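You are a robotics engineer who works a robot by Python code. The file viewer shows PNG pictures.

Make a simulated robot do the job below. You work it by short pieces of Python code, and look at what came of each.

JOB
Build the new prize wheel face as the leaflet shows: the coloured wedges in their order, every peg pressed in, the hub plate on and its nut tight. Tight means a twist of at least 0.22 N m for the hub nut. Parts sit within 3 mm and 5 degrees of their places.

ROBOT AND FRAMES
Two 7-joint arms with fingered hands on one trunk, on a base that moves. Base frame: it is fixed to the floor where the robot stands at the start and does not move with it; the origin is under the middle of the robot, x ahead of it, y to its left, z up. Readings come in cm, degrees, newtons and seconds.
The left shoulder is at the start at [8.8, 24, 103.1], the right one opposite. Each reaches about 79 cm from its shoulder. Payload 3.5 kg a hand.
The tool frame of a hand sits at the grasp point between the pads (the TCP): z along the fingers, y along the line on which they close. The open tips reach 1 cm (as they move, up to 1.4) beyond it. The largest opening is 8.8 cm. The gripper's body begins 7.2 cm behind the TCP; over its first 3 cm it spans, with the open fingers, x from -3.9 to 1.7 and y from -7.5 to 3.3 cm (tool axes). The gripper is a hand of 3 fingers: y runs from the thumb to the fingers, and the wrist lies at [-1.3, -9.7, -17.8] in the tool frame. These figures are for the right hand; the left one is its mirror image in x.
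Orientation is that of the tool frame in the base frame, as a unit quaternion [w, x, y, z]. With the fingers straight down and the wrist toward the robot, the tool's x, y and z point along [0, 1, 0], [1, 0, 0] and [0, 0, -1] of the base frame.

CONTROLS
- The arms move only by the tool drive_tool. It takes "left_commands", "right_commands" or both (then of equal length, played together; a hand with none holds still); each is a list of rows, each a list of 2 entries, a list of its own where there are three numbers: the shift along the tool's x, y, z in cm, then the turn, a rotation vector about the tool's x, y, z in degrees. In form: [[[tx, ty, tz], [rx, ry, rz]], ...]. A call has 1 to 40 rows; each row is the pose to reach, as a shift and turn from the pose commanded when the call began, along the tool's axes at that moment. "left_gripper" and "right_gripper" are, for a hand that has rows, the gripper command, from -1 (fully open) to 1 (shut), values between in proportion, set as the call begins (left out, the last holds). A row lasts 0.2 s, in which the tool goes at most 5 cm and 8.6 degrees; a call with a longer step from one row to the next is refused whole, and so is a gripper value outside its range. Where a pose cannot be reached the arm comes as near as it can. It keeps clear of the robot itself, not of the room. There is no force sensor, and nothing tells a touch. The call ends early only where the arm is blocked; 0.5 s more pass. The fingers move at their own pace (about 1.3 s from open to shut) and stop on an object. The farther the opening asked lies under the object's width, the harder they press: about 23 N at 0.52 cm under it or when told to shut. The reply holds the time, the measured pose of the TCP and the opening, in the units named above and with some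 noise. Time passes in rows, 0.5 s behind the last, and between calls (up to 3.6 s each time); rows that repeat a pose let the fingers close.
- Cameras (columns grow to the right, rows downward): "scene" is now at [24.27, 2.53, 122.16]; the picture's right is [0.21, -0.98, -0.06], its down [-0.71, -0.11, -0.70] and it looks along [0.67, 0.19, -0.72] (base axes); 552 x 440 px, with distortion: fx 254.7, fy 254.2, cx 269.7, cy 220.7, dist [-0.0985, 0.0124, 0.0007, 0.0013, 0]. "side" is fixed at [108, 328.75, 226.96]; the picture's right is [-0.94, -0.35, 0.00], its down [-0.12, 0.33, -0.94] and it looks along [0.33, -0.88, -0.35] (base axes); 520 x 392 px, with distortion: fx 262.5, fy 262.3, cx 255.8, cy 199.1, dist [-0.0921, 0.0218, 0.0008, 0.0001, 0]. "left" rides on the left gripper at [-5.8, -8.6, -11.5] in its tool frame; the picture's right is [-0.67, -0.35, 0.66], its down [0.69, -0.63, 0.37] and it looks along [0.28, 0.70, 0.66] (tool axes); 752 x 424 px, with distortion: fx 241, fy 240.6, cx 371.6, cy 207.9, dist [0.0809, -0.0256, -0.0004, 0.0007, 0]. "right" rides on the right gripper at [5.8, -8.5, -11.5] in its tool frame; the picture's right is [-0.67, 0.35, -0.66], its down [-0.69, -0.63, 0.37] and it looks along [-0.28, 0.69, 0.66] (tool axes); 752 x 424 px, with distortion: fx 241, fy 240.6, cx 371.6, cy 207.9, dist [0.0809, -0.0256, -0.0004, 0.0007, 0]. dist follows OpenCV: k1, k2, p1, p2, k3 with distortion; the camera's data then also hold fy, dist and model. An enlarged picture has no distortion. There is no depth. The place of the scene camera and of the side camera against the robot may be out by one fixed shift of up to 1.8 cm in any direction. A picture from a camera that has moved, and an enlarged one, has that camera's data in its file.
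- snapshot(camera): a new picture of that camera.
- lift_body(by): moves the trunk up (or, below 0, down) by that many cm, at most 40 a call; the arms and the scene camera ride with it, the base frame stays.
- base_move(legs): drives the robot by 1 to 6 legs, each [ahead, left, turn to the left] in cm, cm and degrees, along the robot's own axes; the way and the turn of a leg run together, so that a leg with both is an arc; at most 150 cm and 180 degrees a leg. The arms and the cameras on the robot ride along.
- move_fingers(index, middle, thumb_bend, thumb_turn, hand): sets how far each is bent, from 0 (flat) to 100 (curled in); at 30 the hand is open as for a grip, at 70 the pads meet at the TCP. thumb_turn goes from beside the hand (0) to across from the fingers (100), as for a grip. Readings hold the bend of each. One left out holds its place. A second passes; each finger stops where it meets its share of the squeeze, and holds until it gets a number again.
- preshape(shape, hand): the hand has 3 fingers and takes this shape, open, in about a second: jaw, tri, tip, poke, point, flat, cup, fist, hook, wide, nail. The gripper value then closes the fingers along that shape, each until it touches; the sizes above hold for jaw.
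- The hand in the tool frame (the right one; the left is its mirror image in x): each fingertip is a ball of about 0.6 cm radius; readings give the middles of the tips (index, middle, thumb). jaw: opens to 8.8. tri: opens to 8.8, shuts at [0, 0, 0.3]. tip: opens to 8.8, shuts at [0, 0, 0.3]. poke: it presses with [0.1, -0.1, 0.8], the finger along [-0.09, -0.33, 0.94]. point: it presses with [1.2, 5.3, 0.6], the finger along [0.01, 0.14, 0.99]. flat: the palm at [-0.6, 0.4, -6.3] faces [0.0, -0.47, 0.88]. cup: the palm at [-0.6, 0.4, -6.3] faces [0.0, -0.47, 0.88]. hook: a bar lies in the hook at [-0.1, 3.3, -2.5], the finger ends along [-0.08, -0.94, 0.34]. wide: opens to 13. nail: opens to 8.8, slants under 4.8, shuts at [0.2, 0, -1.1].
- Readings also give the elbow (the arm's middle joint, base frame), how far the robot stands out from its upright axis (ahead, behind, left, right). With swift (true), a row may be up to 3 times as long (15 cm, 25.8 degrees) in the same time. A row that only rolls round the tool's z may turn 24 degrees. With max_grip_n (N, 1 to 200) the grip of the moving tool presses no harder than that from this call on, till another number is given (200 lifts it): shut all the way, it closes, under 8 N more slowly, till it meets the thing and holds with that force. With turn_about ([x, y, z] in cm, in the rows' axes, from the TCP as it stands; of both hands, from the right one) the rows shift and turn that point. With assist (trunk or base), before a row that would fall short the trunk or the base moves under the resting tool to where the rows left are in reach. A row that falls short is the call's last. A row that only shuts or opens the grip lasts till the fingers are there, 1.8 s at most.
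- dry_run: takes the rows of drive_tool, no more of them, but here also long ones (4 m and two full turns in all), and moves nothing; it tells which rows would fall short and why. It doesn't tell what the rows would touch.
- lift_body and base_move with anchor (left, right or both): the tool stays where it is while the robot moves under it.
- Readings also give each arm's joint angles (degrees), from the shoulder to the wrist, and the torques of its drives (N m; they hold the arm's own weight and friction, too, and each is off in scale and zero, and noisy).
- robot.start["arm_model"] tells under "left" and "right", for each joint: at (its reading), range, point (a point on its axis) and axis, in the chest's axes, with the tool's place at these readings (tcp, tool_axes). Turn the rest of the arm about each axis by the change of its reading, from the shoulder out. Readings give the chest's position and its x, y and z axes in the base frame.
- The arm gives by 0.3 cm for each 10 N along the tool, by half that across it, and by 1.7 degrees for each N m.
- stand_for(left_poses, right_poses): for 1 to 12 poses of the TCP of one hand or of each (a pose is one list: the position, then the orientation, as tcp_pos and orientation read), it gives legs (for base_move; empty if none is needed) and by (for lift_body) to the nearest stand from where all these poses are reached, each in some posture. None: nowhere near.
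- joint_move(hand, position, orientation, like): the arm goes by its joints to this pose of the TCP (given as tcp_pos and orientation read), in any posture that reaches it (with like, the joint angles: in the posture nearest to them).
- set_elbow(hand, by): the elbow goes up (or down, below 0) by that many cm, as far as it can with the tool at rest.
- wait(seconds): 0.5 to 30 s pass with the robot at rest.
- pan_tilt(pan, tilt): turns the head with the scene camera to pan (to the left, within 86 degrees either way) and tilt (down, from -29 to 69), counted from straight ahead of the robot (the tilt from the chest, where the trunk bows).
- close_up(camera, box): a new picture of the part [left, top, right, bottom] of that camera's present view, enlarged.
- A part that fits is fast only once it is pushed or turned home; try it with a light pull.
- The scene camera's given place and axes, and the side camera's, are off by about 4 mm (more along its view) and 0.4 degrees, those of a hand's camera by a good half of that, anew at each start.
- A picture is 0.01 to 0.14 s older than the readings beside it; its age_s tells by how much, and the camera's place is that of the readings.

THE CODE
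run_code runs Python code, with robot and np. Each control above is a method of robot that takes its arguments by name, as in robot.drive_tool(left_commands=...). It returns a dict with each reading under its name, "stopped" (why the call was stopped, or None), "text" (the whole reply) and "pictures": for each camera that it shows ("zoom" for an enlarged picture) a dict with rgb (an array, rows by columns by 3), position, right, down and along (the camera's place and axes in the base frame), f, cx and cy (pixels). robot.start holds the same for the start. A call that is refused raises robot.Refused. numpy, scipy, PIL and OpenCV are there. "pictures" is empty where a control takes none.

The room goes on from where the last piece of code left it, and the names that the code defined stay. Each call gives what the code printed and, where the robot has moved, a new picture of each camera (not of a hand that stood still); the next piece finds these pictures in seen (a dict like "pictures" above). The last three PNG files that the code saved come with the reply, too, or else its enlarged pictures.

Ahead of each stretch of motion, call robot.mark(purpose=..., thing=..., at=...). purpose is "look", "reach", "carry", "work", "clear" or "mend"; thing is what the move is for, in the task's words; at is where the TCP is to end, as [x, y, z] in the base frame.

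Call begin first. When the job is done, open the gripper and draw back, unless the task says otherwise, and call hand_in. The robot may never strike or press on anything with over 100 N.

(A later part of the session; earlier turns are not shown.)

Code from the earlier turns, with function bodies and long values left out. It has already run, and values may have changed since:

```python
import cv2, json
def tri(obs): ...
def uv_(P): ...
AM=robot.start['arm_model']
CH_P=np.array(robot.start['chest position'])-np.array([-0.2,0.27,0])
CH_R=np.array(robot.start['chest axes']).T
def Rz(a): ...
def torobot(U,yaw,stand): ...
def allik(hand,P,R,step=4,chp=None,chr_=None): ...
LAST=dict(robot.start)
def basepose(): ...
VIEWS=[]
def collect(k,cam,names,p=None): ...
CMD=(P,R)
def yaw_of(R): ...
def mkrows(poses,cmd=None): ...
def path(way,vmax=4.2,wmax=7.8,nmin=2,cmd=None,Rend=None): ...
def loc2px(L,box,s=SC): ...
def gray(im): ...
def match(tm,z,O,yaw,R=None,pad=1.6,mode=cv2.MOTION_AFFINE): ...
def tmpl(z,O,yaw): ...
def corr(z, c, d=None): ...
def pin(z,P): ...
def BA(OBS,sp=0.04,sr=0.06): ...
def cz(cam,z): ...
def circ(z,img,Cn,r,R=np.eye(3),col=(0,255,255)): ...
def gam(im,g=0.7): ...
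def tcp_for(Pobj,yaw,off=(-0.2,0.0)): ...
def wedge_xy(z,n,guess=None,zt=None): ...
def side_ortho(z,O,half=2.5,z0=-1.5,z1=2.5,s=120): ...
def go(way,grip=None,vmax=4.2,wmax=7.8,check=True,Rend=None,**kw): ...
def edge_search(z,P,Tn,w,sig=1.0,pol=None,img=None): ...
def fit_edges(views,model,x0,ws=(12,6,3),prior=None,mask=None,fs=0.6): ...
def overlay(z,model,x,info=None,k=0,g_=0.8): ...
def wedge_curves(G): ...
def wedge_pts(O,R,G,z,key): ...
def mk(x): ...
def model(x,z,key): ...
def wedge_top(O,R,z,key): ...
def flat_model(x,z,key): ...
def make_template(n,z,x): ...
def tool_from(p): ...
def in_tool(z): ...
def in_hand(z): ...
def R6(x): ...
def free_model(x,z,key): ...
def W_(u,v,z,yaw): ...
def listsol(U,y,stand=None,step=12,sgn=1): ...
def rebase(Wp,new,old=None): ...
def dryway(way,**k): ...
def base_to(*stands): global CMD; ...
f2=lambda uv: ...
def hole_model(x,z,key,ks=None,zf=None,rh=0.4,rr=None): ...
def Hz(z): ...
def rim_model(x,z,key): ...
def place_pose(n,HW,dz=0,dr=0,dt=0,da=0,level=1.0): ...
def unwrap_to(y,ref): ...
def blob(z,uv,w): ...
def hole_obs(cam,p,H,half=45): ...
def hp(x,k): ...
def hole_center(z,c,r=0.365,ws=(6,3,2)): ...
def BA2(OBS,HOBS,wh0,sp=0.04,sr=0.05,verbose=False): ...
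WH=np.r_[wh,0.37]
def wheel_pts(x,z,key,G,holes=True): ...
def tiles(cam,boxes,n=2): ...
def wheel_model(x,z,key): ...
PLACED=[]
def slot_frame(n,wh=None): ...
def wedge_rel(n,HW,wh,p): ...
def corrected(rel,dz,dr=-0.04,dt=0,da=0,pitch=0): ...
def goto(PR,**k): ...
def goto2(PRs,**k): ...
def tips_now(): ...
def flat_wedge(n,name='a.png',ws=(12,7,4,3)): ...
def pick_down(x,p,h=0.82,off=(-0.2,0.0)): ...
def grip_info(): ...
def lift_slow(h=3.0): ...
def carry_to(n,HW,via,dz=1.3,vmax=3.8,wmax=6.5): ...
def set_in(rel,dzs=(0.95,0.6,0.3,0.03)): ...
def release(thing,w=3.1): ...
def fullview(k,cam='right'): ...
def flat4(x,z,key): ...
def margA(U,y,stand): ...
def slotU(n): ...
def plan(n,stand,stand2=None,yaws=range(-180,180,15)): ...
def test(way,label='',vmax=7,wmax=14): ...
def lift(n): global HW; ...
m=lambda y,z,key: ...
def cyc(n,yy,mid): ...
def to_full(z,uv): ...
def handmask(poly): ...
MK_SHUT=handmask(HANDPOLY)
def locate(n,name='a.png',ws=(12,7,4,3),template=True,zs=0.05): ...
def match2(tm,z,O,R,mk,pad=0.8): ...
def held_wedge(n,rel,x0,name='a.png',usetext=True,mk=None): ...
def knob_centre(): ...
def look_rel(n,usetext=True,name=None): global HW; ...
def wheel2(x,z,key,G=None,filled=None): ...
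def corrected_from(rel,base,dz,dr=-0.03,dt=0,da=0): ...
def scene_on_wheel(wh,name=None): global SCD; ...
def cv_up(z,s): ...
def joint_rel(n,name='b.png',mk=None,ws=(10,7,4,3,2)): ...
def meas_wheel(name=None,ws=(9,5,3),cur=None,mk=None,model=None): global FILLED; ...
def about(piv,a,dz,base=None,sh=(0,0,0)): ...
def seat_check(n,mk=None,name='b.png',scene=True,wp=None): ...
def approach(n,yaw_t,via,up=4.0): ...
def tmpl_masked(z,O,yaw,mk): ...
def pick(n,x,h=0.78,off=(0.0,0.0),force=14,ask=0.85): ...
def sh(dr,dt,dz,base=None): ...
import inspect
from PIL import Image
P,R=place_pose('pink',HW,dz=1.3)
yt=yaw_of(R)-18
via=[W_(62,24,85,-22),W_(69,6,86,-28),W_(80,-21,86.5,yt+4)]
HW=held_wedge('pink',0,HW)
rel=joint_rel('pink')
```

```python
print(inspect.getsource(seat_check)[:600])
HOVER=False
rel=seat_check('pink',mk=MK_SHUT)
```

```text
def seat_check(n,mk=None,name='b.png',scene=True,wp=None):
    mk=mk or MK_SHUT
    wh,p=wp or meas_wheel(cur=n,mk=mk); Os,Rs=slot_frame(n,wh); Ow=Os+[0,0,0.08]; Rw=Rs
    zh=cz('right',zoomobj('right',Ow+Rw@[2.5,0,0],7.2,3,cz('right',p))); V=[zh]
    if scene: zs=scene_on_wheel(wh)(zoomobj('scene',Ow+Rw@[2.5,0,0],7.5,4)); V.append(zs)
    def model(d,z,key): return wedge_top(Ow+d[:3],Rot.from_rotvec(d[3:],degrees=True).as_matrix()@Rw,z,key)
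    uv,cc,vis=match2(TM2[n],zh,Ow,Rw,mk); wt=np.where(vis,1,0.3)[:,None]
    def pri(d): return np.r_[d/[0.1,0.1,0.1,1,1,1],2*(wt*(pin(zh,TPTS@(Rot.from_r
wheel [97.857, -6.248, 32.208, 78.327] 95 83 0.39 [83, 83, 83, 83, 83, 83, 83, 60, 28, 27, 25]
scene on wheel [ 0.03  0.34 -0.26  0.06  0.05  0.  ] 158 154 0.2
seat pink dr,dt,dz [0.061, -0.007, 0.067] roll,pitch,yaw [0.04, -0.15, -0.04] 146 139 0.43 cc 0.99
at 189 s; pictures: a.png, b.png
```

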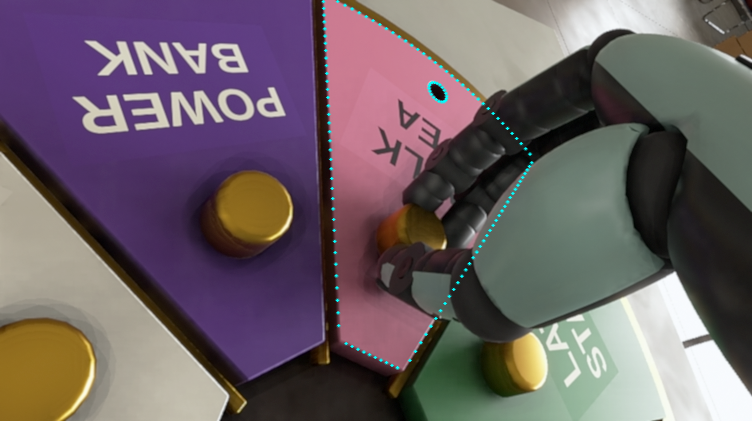

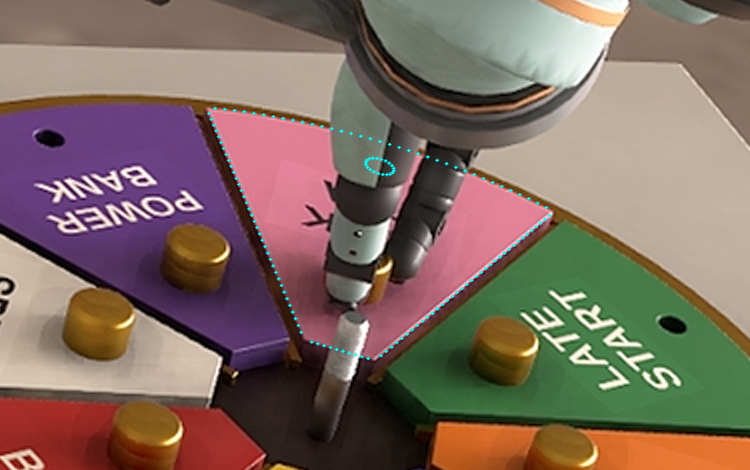

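```python
PLACED.append('pink')
PV=[(k,cam,z) for k,cam,n,z in VIEWS if n=='pegs']
for k,cam,z in PV: print(k,cam,np.round(z['position'],1),round(z['f']),z['rgb'].shape)
z40=[z for k,c,z in PV if k==40][0]; z41=[z for k,c,z in PV if k==41 and c=='right'][0]
Image.fromarray(cv2.resize(z40['rgb'],None,fx=1.6,fy=1.6,interpolation=cv2.INTER_CUBIC)).save('a.png')
Image.fromarray(cv2.resize(z41['rgb'],None,fx=1.6,fy=1.6,interpolation=cv2.INTER_CUBIC)).save('b.png')
ims=[cv2.resize(z['rgb'],(376,212)) for k,c,z in PV]
while len(ims)%3: ims.append(ims[0]*0)
Image.fromarray(np.vstack([np.hstack(ims[i:i+3]) for i in range(0,len(ims),3)])).save('c.png')
```

```text
0 scene [ 24.3   2.5 122.2] 1321 (443, 552, 3)
0 left [ 29.9  33.9 114.3] 1078 (421, 752, 3)
9 right [58.8 23.2 92.4] 792 (421, 752, 3)
10 right [36.8 34.6 92.3] 731 (421, 752, 3)
40 right [34.4 55.3 92.3] 643 (421, 752, 3)
41 right [35.4 56.7 92.5] 606 (421, 752, 3)
at 189 s; pictures: a.png, b.png, c.png
```

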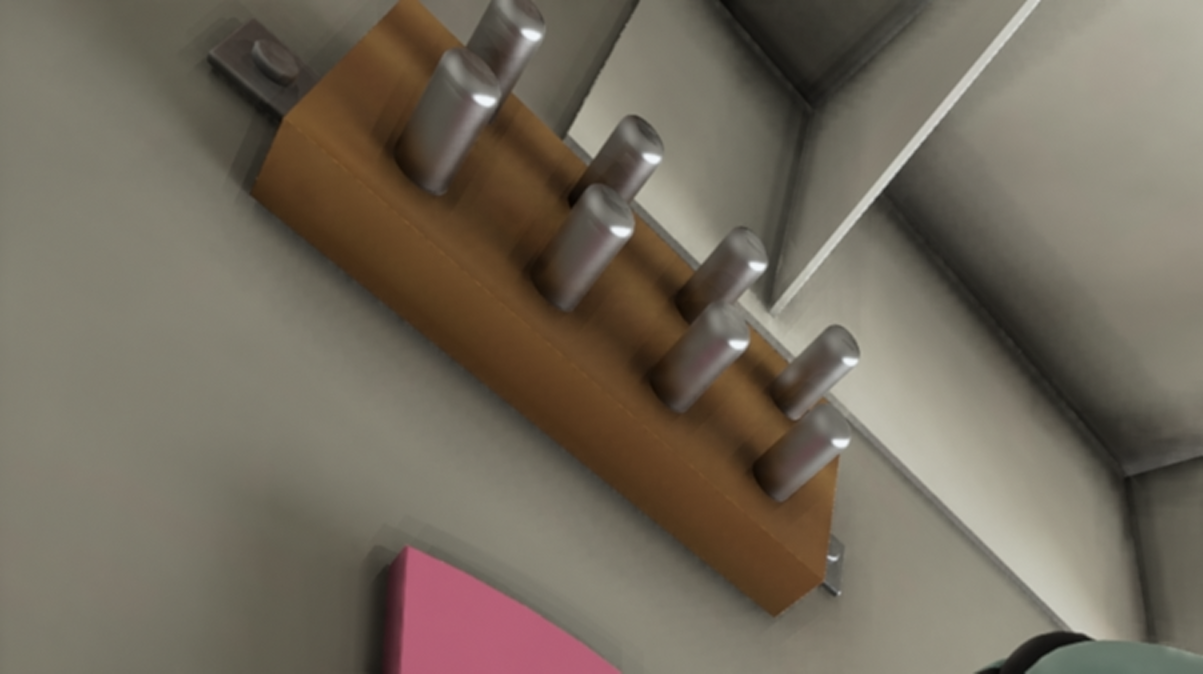

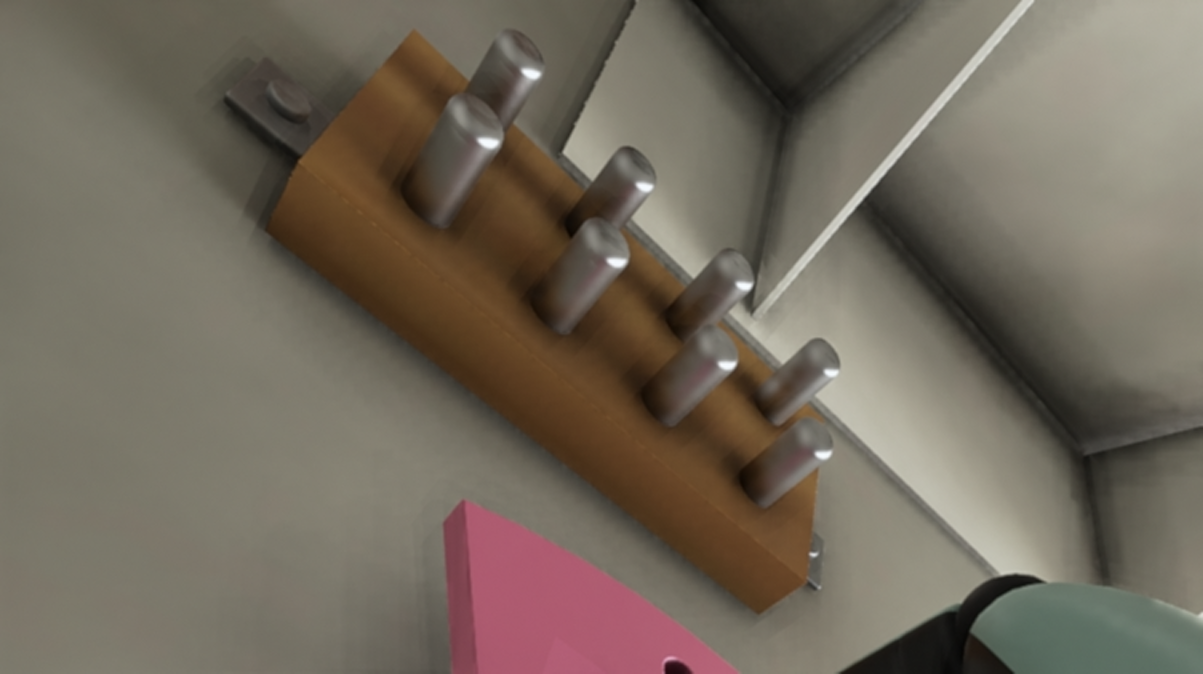

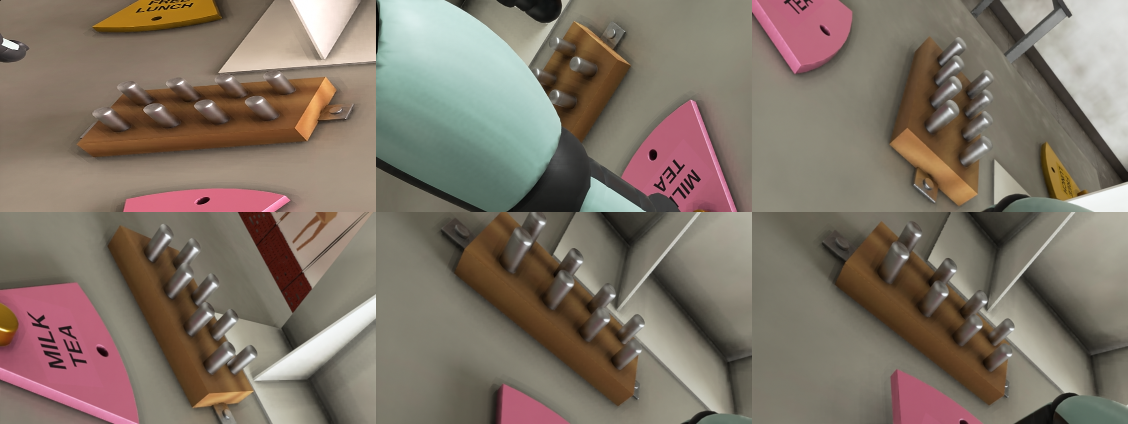

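```python
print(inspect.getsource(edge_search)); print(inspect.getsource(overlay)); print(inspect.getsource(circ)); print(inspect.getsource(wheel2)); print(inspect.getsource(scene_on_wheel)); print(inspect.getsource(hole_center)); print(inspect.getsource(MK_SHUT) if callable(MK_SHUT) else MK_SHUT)
z9=[z for k,c,z in PV if k==9][0]; z10=[z for k,c,z in PV if k==10][0]
Image.fromarray(cv2.resize(z9['rgb'],None,fx=1.6,fy=1.6,interpolation=cv2.INTER_CUBIC)).save('a.png')
Image.fromarray(cv2.resize(z10['rgb'],None,fx=1.6,fy=1.6,interpolation=cv2.INTER_CUBIC)).save('b.png')
```

```text
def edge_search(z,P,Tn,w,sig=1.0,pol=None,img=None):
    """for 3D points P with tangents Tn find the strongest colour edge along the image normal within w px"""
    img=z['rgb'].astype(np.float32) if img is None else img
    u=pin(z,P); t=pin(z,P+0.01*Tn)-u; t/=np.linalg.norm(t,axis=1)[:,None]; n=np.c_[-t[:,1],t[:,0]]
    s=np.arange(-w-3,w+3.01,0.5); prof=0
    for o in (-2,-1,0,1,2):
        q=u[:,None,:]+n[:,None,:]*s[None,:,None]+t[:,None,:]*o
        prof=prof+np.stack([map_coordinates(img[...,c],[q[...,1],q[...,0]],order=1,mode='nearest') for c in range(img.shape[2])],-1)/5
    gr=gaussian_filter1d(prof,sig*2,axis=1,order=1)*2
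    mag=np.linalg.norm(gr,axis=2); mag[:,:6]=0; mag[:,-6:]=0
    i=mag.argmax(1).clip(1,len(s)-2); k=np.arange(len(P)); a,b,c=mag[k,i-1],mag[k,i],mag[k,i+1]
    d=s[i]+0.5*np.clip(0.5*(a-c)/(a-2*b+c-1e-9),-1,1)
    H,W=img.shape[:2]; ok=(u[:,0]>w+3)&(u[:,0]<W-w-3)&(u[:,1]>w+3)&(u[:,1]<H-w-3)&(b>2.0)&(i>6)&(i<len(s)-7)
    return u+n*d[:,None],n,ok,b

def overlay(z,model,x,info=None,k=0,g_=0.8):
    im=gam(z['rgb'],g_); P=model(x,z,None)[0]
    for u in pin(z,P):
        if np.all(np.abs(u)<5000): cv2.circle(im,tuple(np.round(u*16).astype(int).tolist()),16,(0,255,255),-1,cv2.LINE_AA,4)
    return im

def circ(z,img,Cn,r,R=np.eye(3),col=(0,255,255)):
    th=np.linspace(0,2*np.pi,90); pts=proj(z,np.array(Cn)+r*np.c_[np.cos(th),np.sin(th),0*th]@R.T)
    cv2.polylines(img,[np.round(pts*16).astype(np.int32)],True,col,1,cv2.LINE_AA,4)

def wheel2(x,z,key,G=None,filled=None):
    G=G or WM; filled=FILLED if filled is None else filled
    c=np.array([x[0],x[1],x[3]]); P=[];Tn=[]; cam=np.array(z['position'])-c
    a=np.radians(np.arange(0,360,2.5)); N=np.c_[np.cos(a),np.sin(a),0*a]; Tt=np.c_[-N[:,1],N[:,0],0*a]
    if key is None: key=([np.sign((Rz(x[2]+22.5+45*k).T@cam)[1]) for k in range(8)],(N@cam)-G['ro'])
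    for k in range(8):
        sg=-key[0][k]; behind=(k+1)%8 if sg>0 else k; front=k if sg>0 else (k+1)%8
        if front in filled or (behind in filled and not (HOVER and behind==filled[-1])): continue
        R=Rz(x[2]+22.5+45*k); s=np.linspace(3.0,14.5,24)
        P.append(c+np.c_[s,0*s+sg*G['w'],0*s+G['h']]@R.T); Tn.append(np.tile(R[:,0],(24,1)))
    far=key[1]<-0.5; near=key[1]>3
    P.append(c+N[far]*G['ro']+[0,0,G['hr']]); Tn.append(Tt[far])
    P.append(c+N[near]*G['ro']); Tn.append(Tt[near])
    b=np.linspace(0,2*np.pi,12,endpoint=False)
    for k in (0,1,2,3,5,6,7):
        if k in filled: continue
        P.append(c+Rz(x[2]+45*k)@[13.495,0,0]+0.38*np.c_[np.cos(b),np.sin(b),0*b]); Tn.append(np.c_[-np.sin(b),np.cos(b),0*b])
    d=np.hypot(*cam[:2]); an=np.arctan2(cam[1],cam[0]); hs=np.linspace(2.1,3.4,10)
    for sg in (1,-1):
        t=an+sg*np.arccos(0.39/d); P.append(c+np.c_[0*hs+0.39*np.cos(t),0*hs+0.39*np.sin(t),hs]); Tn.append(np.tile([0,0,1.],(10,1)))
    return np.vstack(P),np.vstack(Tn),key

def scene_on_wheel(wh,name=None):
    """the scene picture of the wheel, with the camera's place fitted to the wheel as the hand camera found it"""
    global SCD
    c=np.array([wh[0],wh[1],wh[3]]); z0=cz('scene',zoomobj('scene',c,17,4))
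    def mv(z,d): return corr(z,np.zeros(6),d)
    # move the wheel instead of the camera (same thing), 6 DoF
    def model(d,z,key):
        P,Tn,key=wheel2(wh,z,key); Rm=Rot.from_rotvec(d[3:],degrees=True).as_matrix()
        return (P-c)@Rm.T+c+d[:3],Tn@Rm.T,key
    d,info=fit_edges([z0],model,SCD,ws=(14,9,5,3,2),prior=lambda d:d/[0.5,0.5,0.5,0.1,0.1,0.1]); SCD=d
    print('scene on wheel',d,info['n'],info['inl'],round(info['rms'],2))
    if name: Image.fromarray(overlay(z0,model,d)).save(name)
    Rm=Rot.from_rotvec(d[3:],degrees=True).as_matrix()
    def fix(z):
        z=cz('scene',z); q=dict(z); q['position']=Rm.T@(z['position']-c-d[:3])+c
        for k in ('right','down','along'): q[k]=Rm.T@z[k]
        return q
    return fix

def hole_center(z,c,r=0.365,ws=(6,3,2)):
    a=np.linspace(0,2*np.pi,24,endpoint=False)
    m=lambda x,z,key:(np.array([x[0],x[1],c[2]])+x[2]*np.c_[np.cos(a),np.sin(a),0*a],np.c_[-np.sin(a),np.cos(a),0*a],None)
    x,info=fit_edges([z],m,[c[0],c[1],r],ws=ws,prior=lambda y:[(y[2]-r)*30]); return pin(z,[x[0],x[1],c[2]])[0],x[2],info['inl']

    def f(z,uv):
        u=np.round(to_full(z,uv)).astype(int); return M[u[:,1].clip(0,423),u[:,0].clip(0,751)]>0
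at 189 s; pictures: a.png, b.png
```

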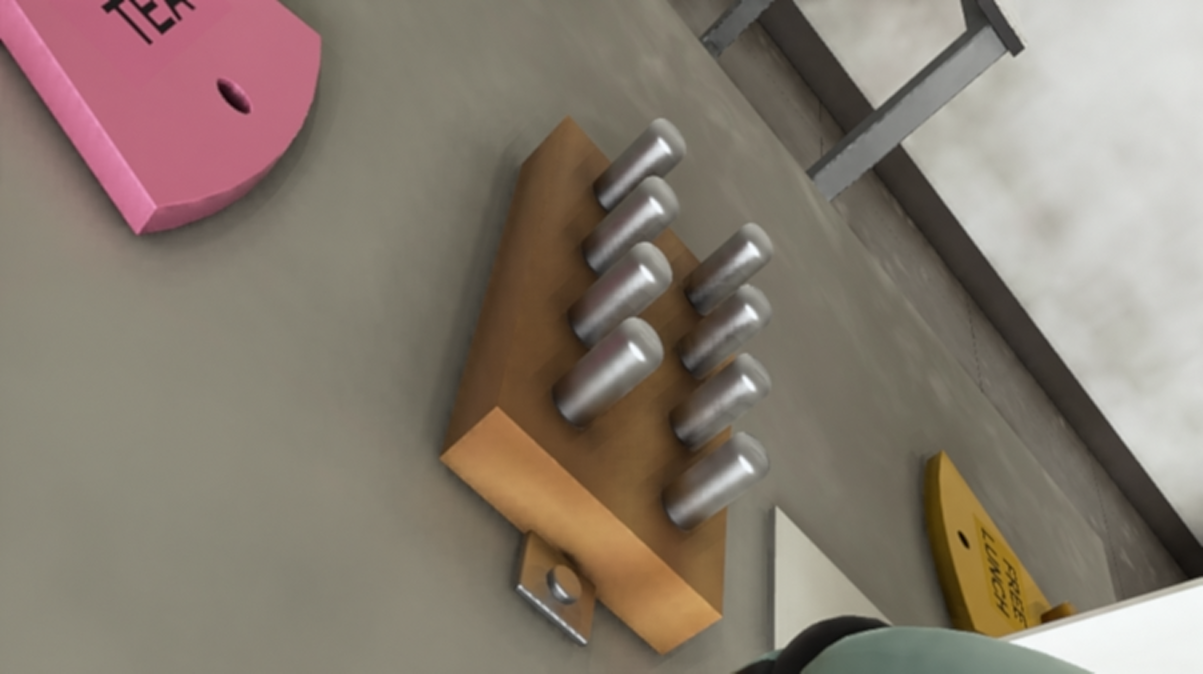

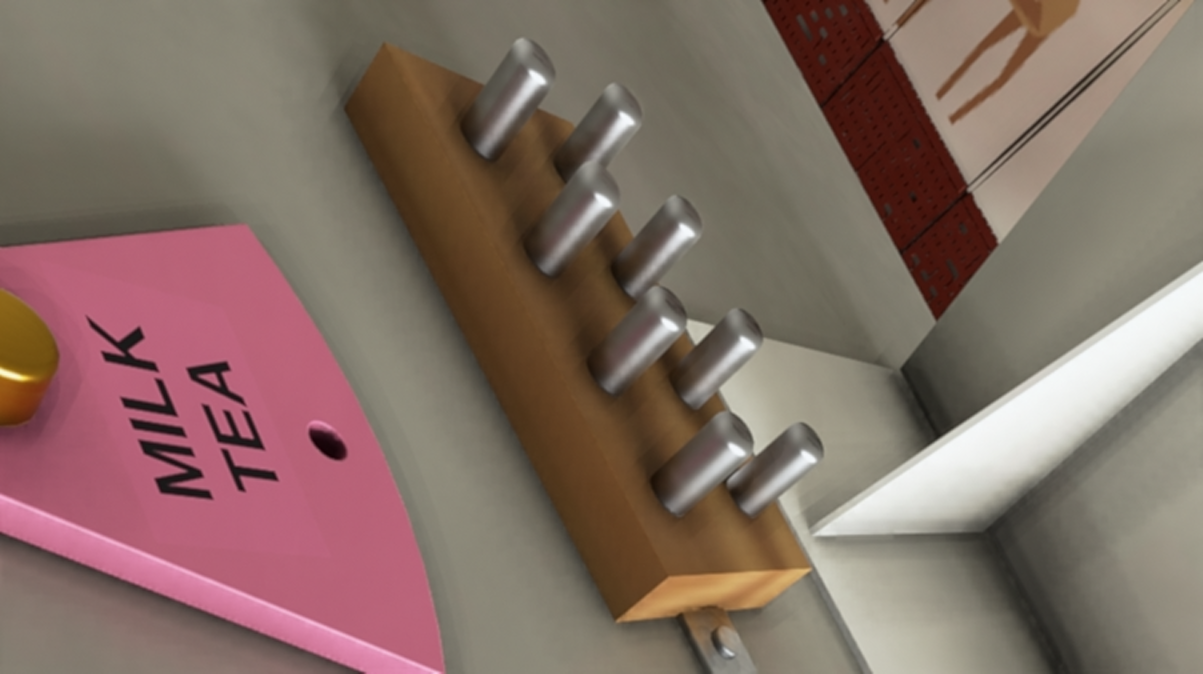

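```python
c9,c10,c40,c41=[cz('right',z) for z in (z9,z10,z40,z41)]
S=lambda u,v:(np.array([u,v])+0.5)/1.6-0.5
pts={'FRt':[(c9,S(497,407)),(c10,S(668,575)),(c41,S(808,578)),(c40,S(826,578))],
'FRb':[(c9,S(441,458)),(c10,S(617,621)),(c41,S(759,613)),(c40,S(777,616))],
'BRt':[(c9,S(721,617)),(c10,S(810,568))],'BRb':[(c9,S(661,654)),(c10,S(762,607))],
'FLt':[(c9,S(569,117)),(c10,S(386,43)),(c41,S(298,163)),(c40,S(283,119))],
'FLb':[(c9,S(521,165)),(c10,S(346,104)),(c41,S(266,229)),(c40,S(250,192))],
'p00':[(c9,S(645,340)),(c10,S(735,430)),(c41,S(815,437)),(c40,S(833,423))],
'p03':[(c9,S(670,138)),(c10,S(535,58)),(c41,S(477,115)),(c40,S(473,70))],
'p10':[(c9,S(752,455)),(c10,S(808,440)),(c41,S(824,355)),(c40,S(843,342))],
'p13':[(c9,S(757,242)),(c10,S(625,100)),(c41,S(521,49))]}
RK={}
for k,o in pts.items():
    X,e=tri(o); RK[k]=X; print(k,X,uv_(X),[x.tolist() for x in e])
```

```text
FRt [59.57 50.5  78.4 ] [72.26 29.63 78.4 ] [[-0.2, -1.8], [5.8, -0.1], [-1.3, 1.9], [-3.2, 0.5]]
FRb [59.57 50.48 76.43] [72.26 29.6  76.43] [[-0.9, -1.0], [4.5, -0.4], [-0.0, 1.0], [-3.1, 0.5]]
BRt [67.3  53.07 78.15] [80.41 29.68 78.15] [[-1.6, 0.9], [1.1, -1.2]]
BRb [67.24 52.97 76.22] [80.32 29.59 76.22] [[-1.5, 0.8], [1.0, -1.2]]
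FLt [55.03 65.36 78.33] [72.54 45.16 78.33] [[-1.7, -0.8], [4.2, 1.1], [-0.8, 0.2], [-2.5, -0.8]]
FLb [55.   65.36 76.44] [72.5  45.16 76.44] [[0.2, -1.9], [4.1, 2.4], [-1.4, 1.0], [-2.9, 0.4]]
p00 [60.71 53.38 80.81] [74.23 32.   80.81] [[-1.9, -1.5], [4.6, 0.7], [-0.4, -0.0], [-2.7, 0.1]]
p03 [57.56 63.7  80.83] [74.43 42.8  80.83] [[-0.6, -1.6], [5.5, 0.5], [-1.4, 1.5], [-3.7, 1.0]]
p10 [64.59 54.56 80.78] [78.29 31.93 80.78] [[-0.7, -1.4], [3.8, 0.4], [-0.7, 0.5], [-2.3, 0.4]]
p13 [61.39 64.95 80.77] [78.45 42.8  80.77] [[-0.5, -1.4], [3.4, 1.1], [-3.1, 0.7]]
at 189 s; pictures: none, as the robot has not moved
```

```python
m=AM['right']
for i in range(7): print(i+1,m['at'][i],m['range'][i],np.round(m['point'][i],1),np.round(m['axis'][i],2))
print(LAST['text'])
print(CH_P,CH_R)
Image.new('RGB',(8,8)).save('t.png')
```

```text
1 140.14 [-66.0, 170.0] [  3.6 -17.5   0. ] [-0.   -0.96  0.29]
2 47.04 [-23.0, 147.0] [  4.9 -23.2   3.4] [ 0.77 -0.19 -0.61]
3 -77.95 [-147.0, 147.0] [  9.9 -25.7  10.5] [ 0.55 -0.28  0.78]
4 122.66 [2.0, 144.0] [ 22.  -28.8  27.7] [-0.82 -0.01  0.57]
5 -123.92 [-164.0, 164.0] [ 22.  -19.2  27.9] [-0.17  0.96 -0.22]
6 109.76 [-164.0, 164.0] [18.7 -0.6 23.5] [-0.08  0.28 -0.96]
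7 -108.94 [-172.0, 172.0] [23.1 -0.6 20.3] [ 0.81  0.   -0.59]
time_s: 189.0
left_tcp_pos: [-0.67, 52.9, 102.82]
left_orientation: [0.0, 0.233, 0.972, 0.0]
left_grip_width: 8.77
left_shape: jaw
left_bend: [30.0, 30.0, 30.0, 97.0]
left_fingertips: [[-0.54, 4.9, 0.16], [0.94, 5.04, 0.29], [0.06, -4.92, 0.08]]
left_joint angles: [-17.5, 88.3, 71.9, 127.4, 129.3, -108.6, 68.2]
left_joint torques: [1.92, 7.45, 4.62, -1.62, -0.19, 0.17, 0.11]
left_elbow: [-27.71, 32.82, 105.72]
right_tcp_pos: [103.94, -7.72, 79.95]
right_orientation: [0.029, 0.838, 0.543, 0.043]
right_grip_width: 1.24
right_shape: jaw
right_bend: [65.0, 68.0, 64.0, 100.0]
right_fingertips: [[0.5, 1.24, 0.31], [-0.92, 0.94, 0.22], [0.07, -1.09, 0.21]]
right_joint angles: [94.7, 116.1, -126.7, 74.6, -120.2, 40.9, -100.3]
right_joint torques: [2.94, 2.18, 4.96, -3.39, -0.14, -0.17, 0.12]
right_elbow: [69.5, -12.56, 111.98]
right joints allow a turn about the tool's z of: [70.0, -20.0]
trunk travel left (down, up): [-12.8, 32.6]
robot x, y, heading: [17.18, 0.82, 63.0]
stands out: [44.7, 25.3, 60.8, 85.4]
chest position: [19.66, 6.02, 104.03]
chest axes: [[0.4356, 0.8553, -0.2805], [-0.891, 0.4539, 0.0006], [0.1278, 0.2497, 0.9599]]
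head pan, tilt: [-70.0, 36.0]
[  6.13  -0.09 103.82] [[ 0.96  0.    0.28]
 [-0.    1.    0.  ]
 [-0.28 -0.    0.96]]
at 189 s; pictures: t.png
```

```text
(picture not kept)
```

```python
import time
PEGU=[(u,v) for u in (74.3,78.35) for v in (32.0,35.6,39.2,42.8)]
WU=uv_(WH[:2]); HOL=[tuple(uv_(hp(WH,k))[:2]) for k in range(8)]
print(np.round(HOL,1))
def fam(q): return (int(np.sign(q[2])),int(np.sign(q[5])))
def best(U,stand,yaws,step=12):
    out={}
    for y in yaws:
        for q,el,mg in allik('right',*torobot(U,y,stand),step=step):
            mg=min(mg,q[3]-15,abs(q[5])-10)
            f=fam(q)
            if el[2]<92: continue
            if f not in out or mg>out[f][0]: out[f]=(mg,y,q,el)
    return out
t=time.time()
for stand in [(26,-19,90),(23,-17,80),(19,-12,70)]:
    print(stand,'shoulder',(np.array(stand[:2])+(Rz(stand[2])@[8.8,-24,0])[:2]).round(1))
    for nm,U,ys in [('peg far',(78.35,42.8,82),(30,45,60)),('peg near',(74.3,32,82),(30,45,60)),('pink',(*HOL[7],82),(-45,-30,-15)),('blue',(*HOL[4],82),(-90,-60,-30,0)),('orange',(*HOL[5],82),(-90,-60,-30,0)),('red',(*HOL[2],82),(-60,-30,0))]:
        b=best(U,stand,ys)
        for f,(mg,y,q,el) in sorted(b.items()): print('  ',nm,f,round(mg),y,q.round(),(Rz(stand[2])@el+[stand[0],stand[1],0]).round())
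print(time.time()-t)
Image.new('RGB',(8,8)).save('t.png')
```

```text
[[104.1 -32.9]
 [ 97.9 -24.6]
 [ 87.7 -23.1]
 [ 79.4 -29.3]
 [ 78.  -39.5]
 [ 84.1 -47.8]
 [ 94.3 -49.3]
 [102.6 -43.1]]
(26, -19, 90) shoulder [ 50.  -10.2]
   peg far (-1, -1) 63 30 [ 66.  78. -49.  79.  79. -94. 109.] [ 76.   9. 102.]
   peg far (-1, 1) 37 60 [ 102.   89. -107.   83. -118.   47. -133.] [ 76.   7. 111.]
   peg far (1, -1) 35 60 [102.  12. 107.  83. -35. -74. -31.] [ 48.  23. 101.]
   peg far (1, 1) 35 60 [102.  12. 107.  83. 104.  74. 108.] [ 48.  23. 101.]
   peg near (-1, -1) 33 30 [  30.   80.  -11.  111.   83. -117.  127.] [79.  0. 98.]
   peg near (-1, 1) 27 60 [  42.  106.  -43.  113. -137.   60. -121.] [ 79.  -2. 110.]
   peg near (1, -1) 29 60 [-30. 118.  22. 108.  75. -49.  94.] [ 77.  -1. 114.]
   peg near (1, 1) 29 60 [ -30.  118.   22.  108. -130.   49. -112.] [ 77.  -1. 114.]
   pink (-1, -1) 34 -45 [ -30.   98. -110.   67.  -81.  -44.  -17.] [ 80. -14. 107.]
   pink (-1, 1) 33 -30 [ -30.   95. -114.   66.   88.   55.  114.] [ 80. -15. 107.]
   pink (1, -1) 24 -45 [-42.  34.  94.  67.  59. -94.  69.] [ 67. -33.  93.]
   pink (1, 1) 22 -45 [138. 125.  85.  54.  70.  42. 147.] [ 78. -15. 108.]
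   blue (-1, -1) 24 0 [ -30.   94. -123.  117.  -20. -118.  -83.] [ 80. -15. 107.]
   blue (-1, 1) 24 0 [ -30.   94. -123.  117.   80.  118.   17.] [ 80. -15. 107.]
   blue (1, -1) 26 -30 [126. 116.  89. 118. -29. -83. -80.] [ 79. -11. 111.]
   blue (1, 1) 26 -30 [126. 116.  89. 118. 103.  83.  53.] [ 79. -11. 111.]
   orange (-1, -1) 30 -60 [ -30.  101. -117.  103.  -52.  -53.  -44.] [ 80. -13. 109.]
   orange (-1, 1) 30 -60 [ -30.  101. -117.  103.  100.   53.  108.] [ 80. -13. 109.]
   orange (1, -1) 27 -60 [126. 120.  91.  94. -56. -47. -45.] [ 78. -13. 110.]
   orange (1, 1) 27 -60 [126. 120.  91.  94. 100.  47. 110.] [ 78. -13. 110.]
   red (-1, -1) 17 0 [-30. 129. -97. 127. -38. -71. -98.] [ 76.  -2. 117.]
   red (-1, 1) 17 0 [-30. 129. -97. 127. 103.  71.  44.] [ 76.  -2. 117.]
   red (1, -1) 23 0 [138.  93.  93. 121. -35. -76. -95.] [ 77.  -1. 116.]
   red (1, 1) 23 0 [138.  93.  93. 121. 103.  76.  42.] [ 77.  -1. 116.]
(23, -17, 80) shoulder [ 48.2 -12.5]
   peg far (-1, -1) 58 45 [ 90.  73. -82.  73.  83. -69.  87.] [ 74.   7. 106.]
   peg far (-1, 1) 39 45 [ 102.   73. -102.   73. -125.   60. -125.] [ 73.   8. 109.]
   peg far (1, -1) 29 60 [102.   6. 103.  73. -36. -73. -25.] [ 49.  21. 100.]
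   peg far (1, 1) 29 60 [102.   6. 103.  73. 103.  73. 114.] [ 49.  21. 100.]
   peg near (-1, -1) 39 30 [  54.   77.  -35.  105.   81. -110.  122.] [77. -1. 99.]
   peg near (-1, 1) 29 60 [ 114.   94. -118.  107. -134.   51. -118.] [ 76.  -2. 113.]
   peg near (1, -1) 20 60 [114.  -3. 118. 107. -30. -77. -50.] [ 42.  21. 105.]
   peg near (1, 1) 20 60 [114.  -3. 118. 107. 106.  77.  86.] [ 42.  21. 105.]
   pink (-1, -1) 36 -15 [ -30.  103. -101.   61.  -69.  -55.  -51.] [ 77. -19. 109.]
   pink (-1, 1) 36 -15 [ -30.  103. -101.   61.   82.   55.  100.] [ 77. -19. 109.]
   pink (1, -1) 30 -30 [138. 117.  98.  54. -88. -41. -33.] [ 77. -18. 110.]
   pink (1, 1) 30 -30 [138. 117.  98.  54.  71.  41. 126.] [ 77. -18. 110.]
   blue (-1, -1) 25 0 [ -30.  111. -112.  119.  -34. -100.  -95.] [ 77. -16. 112.]
   blue (-1, 1) 25 0 [ -30.  111. -112.  119.   84.  100.   23.] [ 77. -16. 112.]
   blue (1, -1) 33 0 [ 126.  111.   93.  111.  -33. -100.  -95.] [ 77. -16. 112.]
   blue (1, 1) 33 0 [126. 111.  93. 111.  86. 100.  24.] [ 77. -16. 112.]
   orange (-1, -1) 36 -30 [ -30.  108. -111.  102.  -43.  -70.  -71.] [ 77. -18. 111.]
   orange (-1, 1) 36 -30 [ -30.  108. -111.  102.   99.   70.   70.] [ 77. -18. 111.]
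   orange (1, -1) 33 -30 [126. 114.  95.  94. -44. -68. -72.] [ 76. -18. 111.]
   orange (1, 1) 33 -30 [126. 114.  95.  94.  99.  68.  72.] [ 76. -18. 111.]
   red (-1, -1) 8 0 [ -18.  139.  -92.  125.  -44.  -53. -108.] [ 72.  -7. 121.]
   red (-1, 1) 8 0 [-18. 139. -92. 125. 108.  53.  44.] [ 72.  -7. 121.]
   red (1, -1) 24 -60 [102.  57. 120. 120. -64. -46.  -9.] [ 71.  10. 107.]
   red (1, 1) 24 -60 [102.  57. 120. 120.  92.  46. 147.] [ 71.  10. 107.]
(19, -12, 70) shoulder [ 44.6 -11.9]
   peg far (-1, -1) 54 45 [ 90.  65. -77.  69.  82. -69.  79.] [ 71.   7. 104.]
   peg far (-1, 1) 41 45 [ 102.   65.  -99.   69. -123.   59. -131.] [ 71.   8. 108.]
   peg far (1, -1) 25 45 [114.   3. 122.  69. -65. -52. -18.] [ 48.  22. 105.]
   peg far (1, 1) 25 45 [114.   3. 122.  69.  88.  52. 135.] [ 48.  22. 105.]
   peg near (-1, -1) 42 30 [  54.   64.  -27.  102.   76. -116.  112.] [73. -1. 94.]
   peg near (-1, 1) 33 60 [ 102.   88. -101.  104. -131.   52. -128.] [ 74.  -3. 111.]
   peg near (1, -1) 15 45 [126.  -5. 132. 104. -46. -54. -50.] [ 42.  21. 110.]
   peg near (1, 1) 15 45 [126.  -5. 132. 104. 105.  54. 102.] [ 42.  21. 110.]
   pink (-1, -1) 28 -30 [  -6.  106. -106.   47. -112.  -38.  -17.] [ 73. -21. 109.]
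   pink (-1, 1) 28 -30 [  -6.  106. -106.   47.   48.   38.  143.] [ 73. -21. 109.]
   pink (1, -1) 33 -30 [-18.  60.  92.  48.  49. -85.  38.] [ 67. -30.  94.]
   pink (1, 1) 23 -30 [  6.  65. 120.  47. 141.  87. 147.] [ 71. -23.  93.]
   blue (-1, -1) 27 0 [ -30.  120. -101.  113.  -44.  -86.  -98.] [ 72. -17. 115.]
   blue (-1, 1) 27 0 [ -30.  120. -101.  113.   86.   86.   32.] [ 72. -17. 115.]
   blue (1, -1) 38 0 [126. 102.  99. 106. -39. -91. -95.] [ 73. -16. 113.]
   blue (1, 1) 38 0 [126. 102.  99. 106.  87.  91.  31.] [ 73. -16. 113.]
   orange (-1, -1) 36 0 [ -30.  106. -106.   84.  -46.  -85.  -81.] [ 72. -22. 110.]
   orange (-1, 1) 36 0 [ -30.  106. -106.   84.   84.   85.   49.] [ 72. -22. 110.]
   orange (1, -1) 40 -30 [126. 107. 102.  87. -52. -59. -70.] [ 73. -18. 112.]
   orange (1, 1) 40 -30 [126. 107. 102.  87.  96.  59.  78.] [ 73. -18. 112.]
   red (-1, -1) 7 -60 [ 30. 140. -87. 114.  98. -47. 145.] [ 66. -19. 123.]
   red (-1, 1) 7 -60 [  30.  140.  -87.  114. -107.   47.  -60.] [ 66. -19. 123.]
   red (1, -1) 31 -60 [ 90.  43. 115. 113. -59. -63.   6.] [ 69.  10. 100.]
   red (1, 1) 31 0 [138.  77. 110. 113. 105.  59.  50.] [ 72.  -4. 119.]
0.6463027000427246
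at 189 s; pictures: t.png
```

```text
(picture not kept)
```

```python
def urmax(h): return 44.2-1.3-(23.5*abs(np.cos(np.radians(h)))+16.5*abs(np.sin(np.radians(h))))+2.0
print([(h,round(urmax(h),1)) for h in (10,20,25,30,35,45,50,55,60,70)])
def scoreA(U,stand,yaws,step=10):
    b=(-99,None,None,None)
    for y in yaws:
        for q,el,mg in allik('right',*torobot(U,y,stand),step=step):
            if not(q[2]<-60 and q[5]>0 and 60<q[0]<150 and el[2]>103): continue
            mg=min(mg,q[3]-15,q[5]-10)
            if mg>b[0]: b=(mg,y,q,el)
    return b
def sh_of(stand): return np.array(stand[:2])+(Rz(stand[2])@[8.8,-24,0])[:2]
names=['purple','white','red','yellow','blue','orange','green','pink']
t=time.time()
for h in (25,35,45,55):
    ur=min(urmax(h),16.6) if h<=50 else 17.3
    for sv in (-4,-8,-12,-16,-20):
        st=np.array([ur,0,h]); st[1]=sv-sh_of(st)[1]; s=sh_of(st); row=[]
        for U in PEGU:
            d=np.degrees(np.arctan2(U[1]-s[1],U[0]-s[0])); row.append(scoreA((*U,82),st,(d-5,))[0])
        row2=[]
        for U in HOL:
            d=np.degrees(np.arctan2(U[1]-s[1],U[0]-s[0])); row2.append(scoreA((*U,82.5),st,(d,d-25,d-50,d-80))[0])
        print(st.round(1),s.round(1),'pegs',np.round(row).astype(int).tolist(),'holes',np.round(row2).astype(int).tolist())
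print(time.time()-t)
Image.new('RGB',(8,8)).save('t.png')
```

```text
[(10, np.float64(18.9)), (20, np.float64(17.2)), (25, np.float64(16.6)), (30, np.float64(16.3)), (35, np.float64(16.2)), (45, np.float64(16.6)), (50, np.float64(17.2)), (55, np.float64(17.9)), (60, np.float64(18.9)), (70, np.float64(21.4))]
[16.6 14.  25. ] [34.7 -4. ] pegs [30, 31, 35, 40, 33, 37, 41, 38] holes [-99, 38, 36, 32, 40, 35, -99, -99]
[16.6 10.  25. ] [34.7 -8. ] pegs [31, 35, 40, 36, 37, 42, 37, 28] holes [-99, 44, 38, 29, 36, 38, -99, -99]
[16.6  6.  25. ] [ 34.7 -12. ] pegs [36, 41, 35, 25, 42, 36, 27, 14] holes [-99, 41, 37, 27, 32, 42, -99, -99]
[16.6  2.  25. ] [ 34.7 -16. ] pegs [41, 34, 24, 7, 35, 26, 12, -99] holes [-99, 37, 34, 27, 29, 37, 23, -99]
[16.6 -2.  25. ] [ 34.7 -20. ] pegs [33, 23, 3, -99, 25, 9, -99, -99] holes [3, 37, 33, 28, 27, 36, 37, -99]
[16.2 10.6 35. ] [37.2 -4. ] pegs [27, 29, 33, 39, 31, 35, 40, 40] holes [-99, 47, 33, 30, 31, 33, -99, -99]
[16.2  6.6 35. ] [37.2 -8. ] pegs [30, 34, 39, 41, 35, 40, 40, 34] holes [-99, 44, 32, 31, 29, 35, -99, -99]
[16.2  2.6 35. ] [ 37.2 -12. ] pegs [35, 40, 40, 31, 40, 39, 33, 22] holes [2, 42, 31, 32, 28, 34, 17, -99]
[16.2 -1.4 35. ] [ 37.2 -16. ] pegs [41, 39, 30, 17, 39, 32, 21, -99] holes [18, 39, 30, 28, 28, 40, 34, -99]
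[16.2 -5.4 35. ] [ 37.2 -20. ] pegs [38, 29, 15, -99, 31, 19, -99, -99] holes [27, 36, 34, 24, 30, 38, 41, 11]
[16.6  6.7 45. ] [39.8 -4. ] pegs [24, 27, 32, 37, 28, 32, 37, 37] holes [-99, 42, 33, 20, 21, 21, -99, -99]
[16.6  2.7 45. ] [39.8 -8. ] pegs [28, 32, 38, 39, 33, 37, 37, 36] holes [9, 42, 34, 20, 19, 26, -99, -99]
[16.6 -1.3 45. ] [ 39.8 -12. ] pegs [33, 38, 39, 37, 37, 37, 36, 29] holes [25, 38, 32, 22, 18, 33, 30, -99]
[16.6 -5.3 45. ] [ 39.8 -16. ] pegs [39, 39, 36, 24, 37, 36, 28, 11] holes [34, 39, 28, 24, 18, 29, 32, 15]
[16.6 -9.3 45. ] [ 39.8 -20. ] pegs [39, 34, 22, -99, 36, 26, 8, -99] holes [40, 36, 27, 28, 19, 27, 37, 29]
[17.3  2.6 55. ] [42. -4.] pegs [21, 25, 30, 36, 26, 30, 34, 35] holes [-99, 31, 23, 11, 14, 6, -99, -99]
[17.3 -1.4 55. ] [42. -8.] pegs [26, 31, 36, 36, 31, 34, 35, 37] holes [26, 38, 24, 11, 11, 18, -99, -99]
[17.3 -5.4 55. ] [ 42. -12.] pegs [31, 36, 36, 34, 34, 36, 36, 30] holes [36, 42, 26, 12, 10, 23, 12, -99]
[17.3 -9.4 55. ] [ 42. -16.] pegs [36, 36, 34, 29, 36, 35, 30, 18] holes [36, 40, 28, 14, 9, 21, 26, 29]
[ 17.3 -13.4  55. ] [ 42. -20.] pegs [36, 34, 27, 9, 35, 29, 15, -99] holes [37, 37, 32, 17, 10, 18, 28, 35]
7.992549896240234
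at 189 s; pictures: t.png
```

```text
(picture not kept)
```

```python
s=sh_of(basepose()); print(s)
def dirto(U,s): return np.degrees(np.arctan2(U[1]-s[1],U[0]-s[0]))
def tst(way,label,stand=None):
    if stand is not None: way=[rebase(w,stand) for w in way]
    ps=path(way,vmax=9,wmax=18); r=robot.dry_run(right_commands=mkrows(ps[:40])); d=r['text'].split('\n')[0]
    import re
    m=re.search(r'row (\d+):',d)
    return 'ok' if d.startswith('every row') else 'F%s/%d'%(m.group(1) if m else '?',len(ps)),d,r
for U in PEGU:
    y=dirto(U,s)
    res=[tst([W_(90,-33,87,-35),W_(72,0,87,10),W_(*U,85,y+dy),W_(*U,80.2,y+dy)],'') for dy in (0,-10,-20)]
    print('peg',U,round(y),round(np.hypot(U[0]-s[0],U[1]-s[1]),1),[r[0] for r in res])
print(res[0][2]['text'])
for k,U in enumerate(HOL):
    y=dirto(U,s)
    res=[tst([W_(90,-33,87,-35),W_(72,0,87,10),W_(74,32,85,50),W_(72,0,87,10),W_(*U,86,y+dy),W_(*U,81,y+dy)],'') for dy in (20,10,0,-10,-20,-40,-60,-80)]
    print(names[k],np.round(U,1),round(y),round(np.hypot(U[0]-s[0],U[1]-s[1]),1),[r[0] for r in res])
Image.new('RGB',(8,8)).save('t.png')
```

```text
[ 39.79 -15.28]
peg (74.3, 32.0) 54 58.5 ['F9/11', 'F9/11', 'F9/11']
peg (74.3, 35.6) 56 61.5 ['F10/12', 'F10/12', 'F10/12']
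peg (74.3, 39.2) 58 64.5 ['F9/12', 'F9/12', 'F9/12']
peg (74.3, 42.8) 59 67.6 ['F9/12', 'F9/12', 'F9/12']
peg (78.35, 32.0) 51 61.0 ['F5/11', 'F5/11', 'F5/11']
peg (78.35, 35.6) 53 63.8 ['F6/12', 'F6/12', 'F6/12']
peg (78.35, 39.2) 55 66.7 ['F6/12', 'F6/12', 'F6/12']
peg (78.35, 42.8) 56 69.7 ['F5/12', 'F5/12', 'F5/12']
right hand would fall short: row 5, 6 (row 5: joint 4, 5 at its end (1 is at the shoulder); short by 2.3 cm and 3.0 degrees; another posture of the arm reaches the last pose; with assist the robot looks for a place from which the rows are in reach)
right fingertips at the last pose, as now bent (base frame): [[61.1, 66.2, 79.9], [62.4, 65.5, 80.0], [60.9, 63.9, 80.0]]
purple [104.1 -32.9] -15 66.7 ['F9/20', 'F9/20', 'F9/20', 'F9/20', 'F9/20', 'F9/20', 'F9/20', 'F9/21']
white [ 97.9 -24.6] -9 58.9 ['F9/19', 'F9/19', 'F9/19', 'F9/19', 'F9/19', 'F9/19', 'F9/19', 'F9/20']
red [ 87.7 -23.1] -9 48.6 ['F9/18', 'F9/18', 'F9/18', 'F9/18', 'F9/18', 'F9/18', 'F9/19', 'F9/20']
yellow [ 79.4 -29.3] -19 42.1 ['F9/18', 'F9/18', 'F9/18', 'F9/18', 'F9/18', 'F9/19', 'F9/20', 'F9/21']
blue [ 78.  -39.5] -32 45.2 ['F9/19', 'F9/19', 'F9/19', 'F9/19', 'F9/19', 'F9/19', 'F6/20', 'F9/22']
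orange [ 84.1 -47.8] -36 55.0 ['F9/20', 'F9/20', 'F9/20', 'F9/20', 'F9/20', 'F9/20', 'F9/21', 'F9/22']
green [ 94.3 -49.3] -32 64.3 ['F9/21', 'F9/21', 'F9/21', 'F9/21', 'F9/21', 'F9/21', 'F9/21', 'F9/22']
pink [102.6 -43.1] -24 68.7 ['F9/21', 'F9/21', 'F9/21', 'F9/21', 'F9/21', 'F9/21', 'F9/21', 'F9/21']
at 189 s; pictures: scene, side, t.png
```

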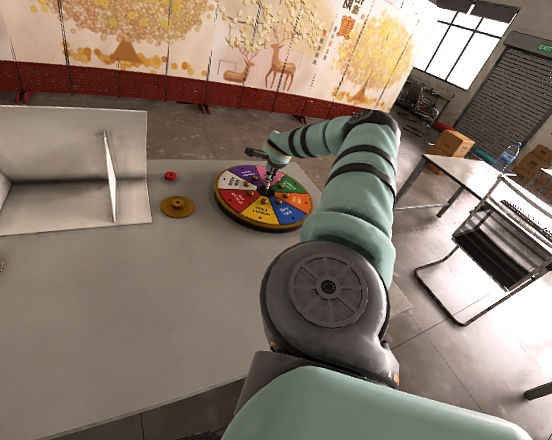

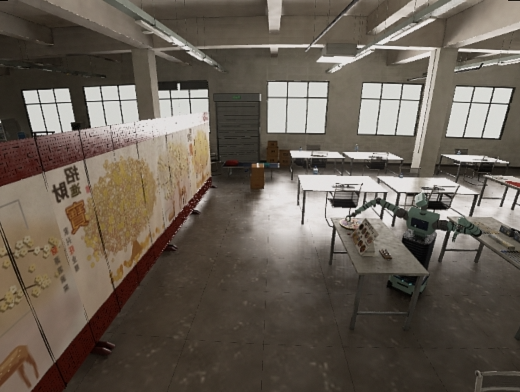

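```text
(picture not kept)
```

```python
OUT=[W_(90,-33,87,-40),W_(80,-14,87,-32),W_(75,8,86.5,-5)]
for U in PEGU:
    y=dirto(U,s)
    res=[tst(OUT+[W_(*U,85,y+dy),W_(*U,80.2,y+dy)],'') for dy in (10,0,-10,-20,-35)]
    print('peg',U,round(y),round(np.hypot(U[0]-s[0],U[1]-s[1]),1),[r[0] for r in res], [r[1][28:110] for r in res if r[0]!='ok'][:1])
for k,U in enumerate(HOL):
    y=dirto(U,s)
    res=[tst(OUT+[W_(74,32,85,40)]+OUT[:0:-1]+[W_(*U,86,y+dy),W_(*U,81,y+dy)],'') for dy in (20,10,0,-10,-20,-40,-60,-80)]
    print(names[k],np.round(U,1),round(y),round(np.hypot(U[0]-s[0],U[1]-s[1]),1),[r[0] for r in res],[r[1][28:130] for r in res if r[0]!='ok'][:1])
Image.new('RGB',(8,8)).save('t.png')
```

```text
peg (74.3, 32.0) 54 58.5 ['ok', 'ok', 'ok', 'ok', 'ok'] []
peg (74.3, 35.6) 56 61.5 ['ok', 'ok', 'ok', 'ok', 'ok'] []
peg (74.3, 39.2) 58 64.5 ['ok', 'ok', 'ok', 'ok', 'ok'] []
peg (74.3, 42.8) 59 67.6 ['F11/12', 'ok', 'ok', 'ok', 'ok'] [' row 11 (row 11: joint 7 at its end (1 is at the shoulder); short by 0.3 cm and 1.']
peg (78.35, 32.0) 51 61.0 ['ok', 'ok', 'ok', 'ok', 'ok'] []
peg (78.35, 35.6) 53 63.8 ['ok', 'ok', 'ok', 'ok', 'ok'] []
peg (78.35, 39.2) 55 66.7 ['ok', 'ok', 'ok', 'ok', 'ok'] []
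peg (78.35, 42.8) 56 69.7 ['F11/12', 'ok', 'ok', 'ok', 'ok'] [' row 11, 12 (row 11: joint 7 at its end (1 is at the shoulder); short by 1.5 cm an']
purple [104.1 -32.9] -15 66.7 ['F19/20', 'F19/20', 'ok', 'ok', 'ok', 'ok', 'F19/20', 'F19/20'] [' row 19, 20 (row 19: joint 7 at its end (1 is at the shoulder); short by 4.7 cm and 7.0 degrees; anoth']
white [ 97.9 -24.6] -9 58.9 ['F18/19', 'ok', 'ok', 'ok', 'ok', 'ok', 'ok', 'ok'] [' row 18 (row 18: joint 7 at its end (1 is at the shoulder); short by 0.5 cm and 1.0 degrees; another p']
red [ 87.7 -23.1] -9 48.6 ['ok', 'ok', 'ok', 'ok', 'ok', 'ok', 'ok', 'ok'] []
yellow [ 79.4 -29.3] -19 42.1 ['F17/18', 'F17/18', 'ok', 'ok', 'ok', 'ok', 'ok', 'ok'] [' row 17 (row 17: joint 2 at its end (1 is at the shoulder); short by 2.9 cm and 8.0 degrees; another p']
blue [ 78.  -39.5] -32 45.2 ['F17/19', 'F17/19', 'F17/19', 'F18/19', 'ok', 'ok', 'ok', 'ok'] [' row 17, 18, 19 (row 17: joint 2 at its end (1 is at the shoulder); short by 3.1 cm and 2.0 degrees; a']
orange [ 84.1 -47.8] -36 55.0 ['ok', 'ok', 'ok', 'ok', 'ok', 'ok', 'ok', 'ok'] []
green [ 94.3 -49.3] -32 64.3 ['F19/20', 'F19/20', 'ok', 'ok', 'ok', 'ok', 'ok', 'F20/21'] [' row 19, 20 (row 19: joint 7 at its end (1 is at the shoulder); short by 5.0 cm and 4.0 degrees; anoth']
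pink [102.6 -43.1] -24 68.7 ['F19/20', 'F19/20', 'F19/20', 'ok', 'ok', 'F19/20', 'F19/20', 'F19/20'] [' row 19, 20 (row 19: joint 7 at its end (1 is at the shoulder); short by 6.9 cm and 7.0 degrees; no cl']
at 189 s; pictures: scene, side, t.png
```

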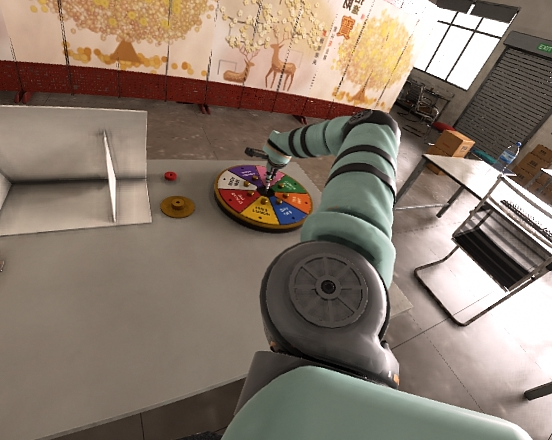

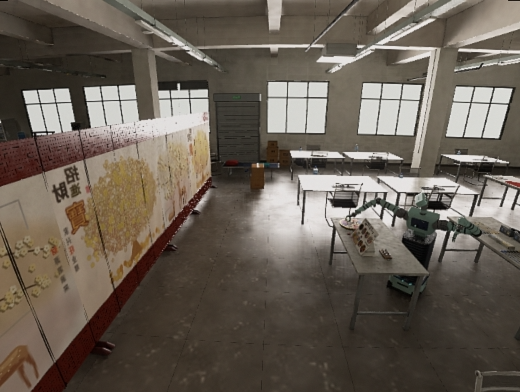

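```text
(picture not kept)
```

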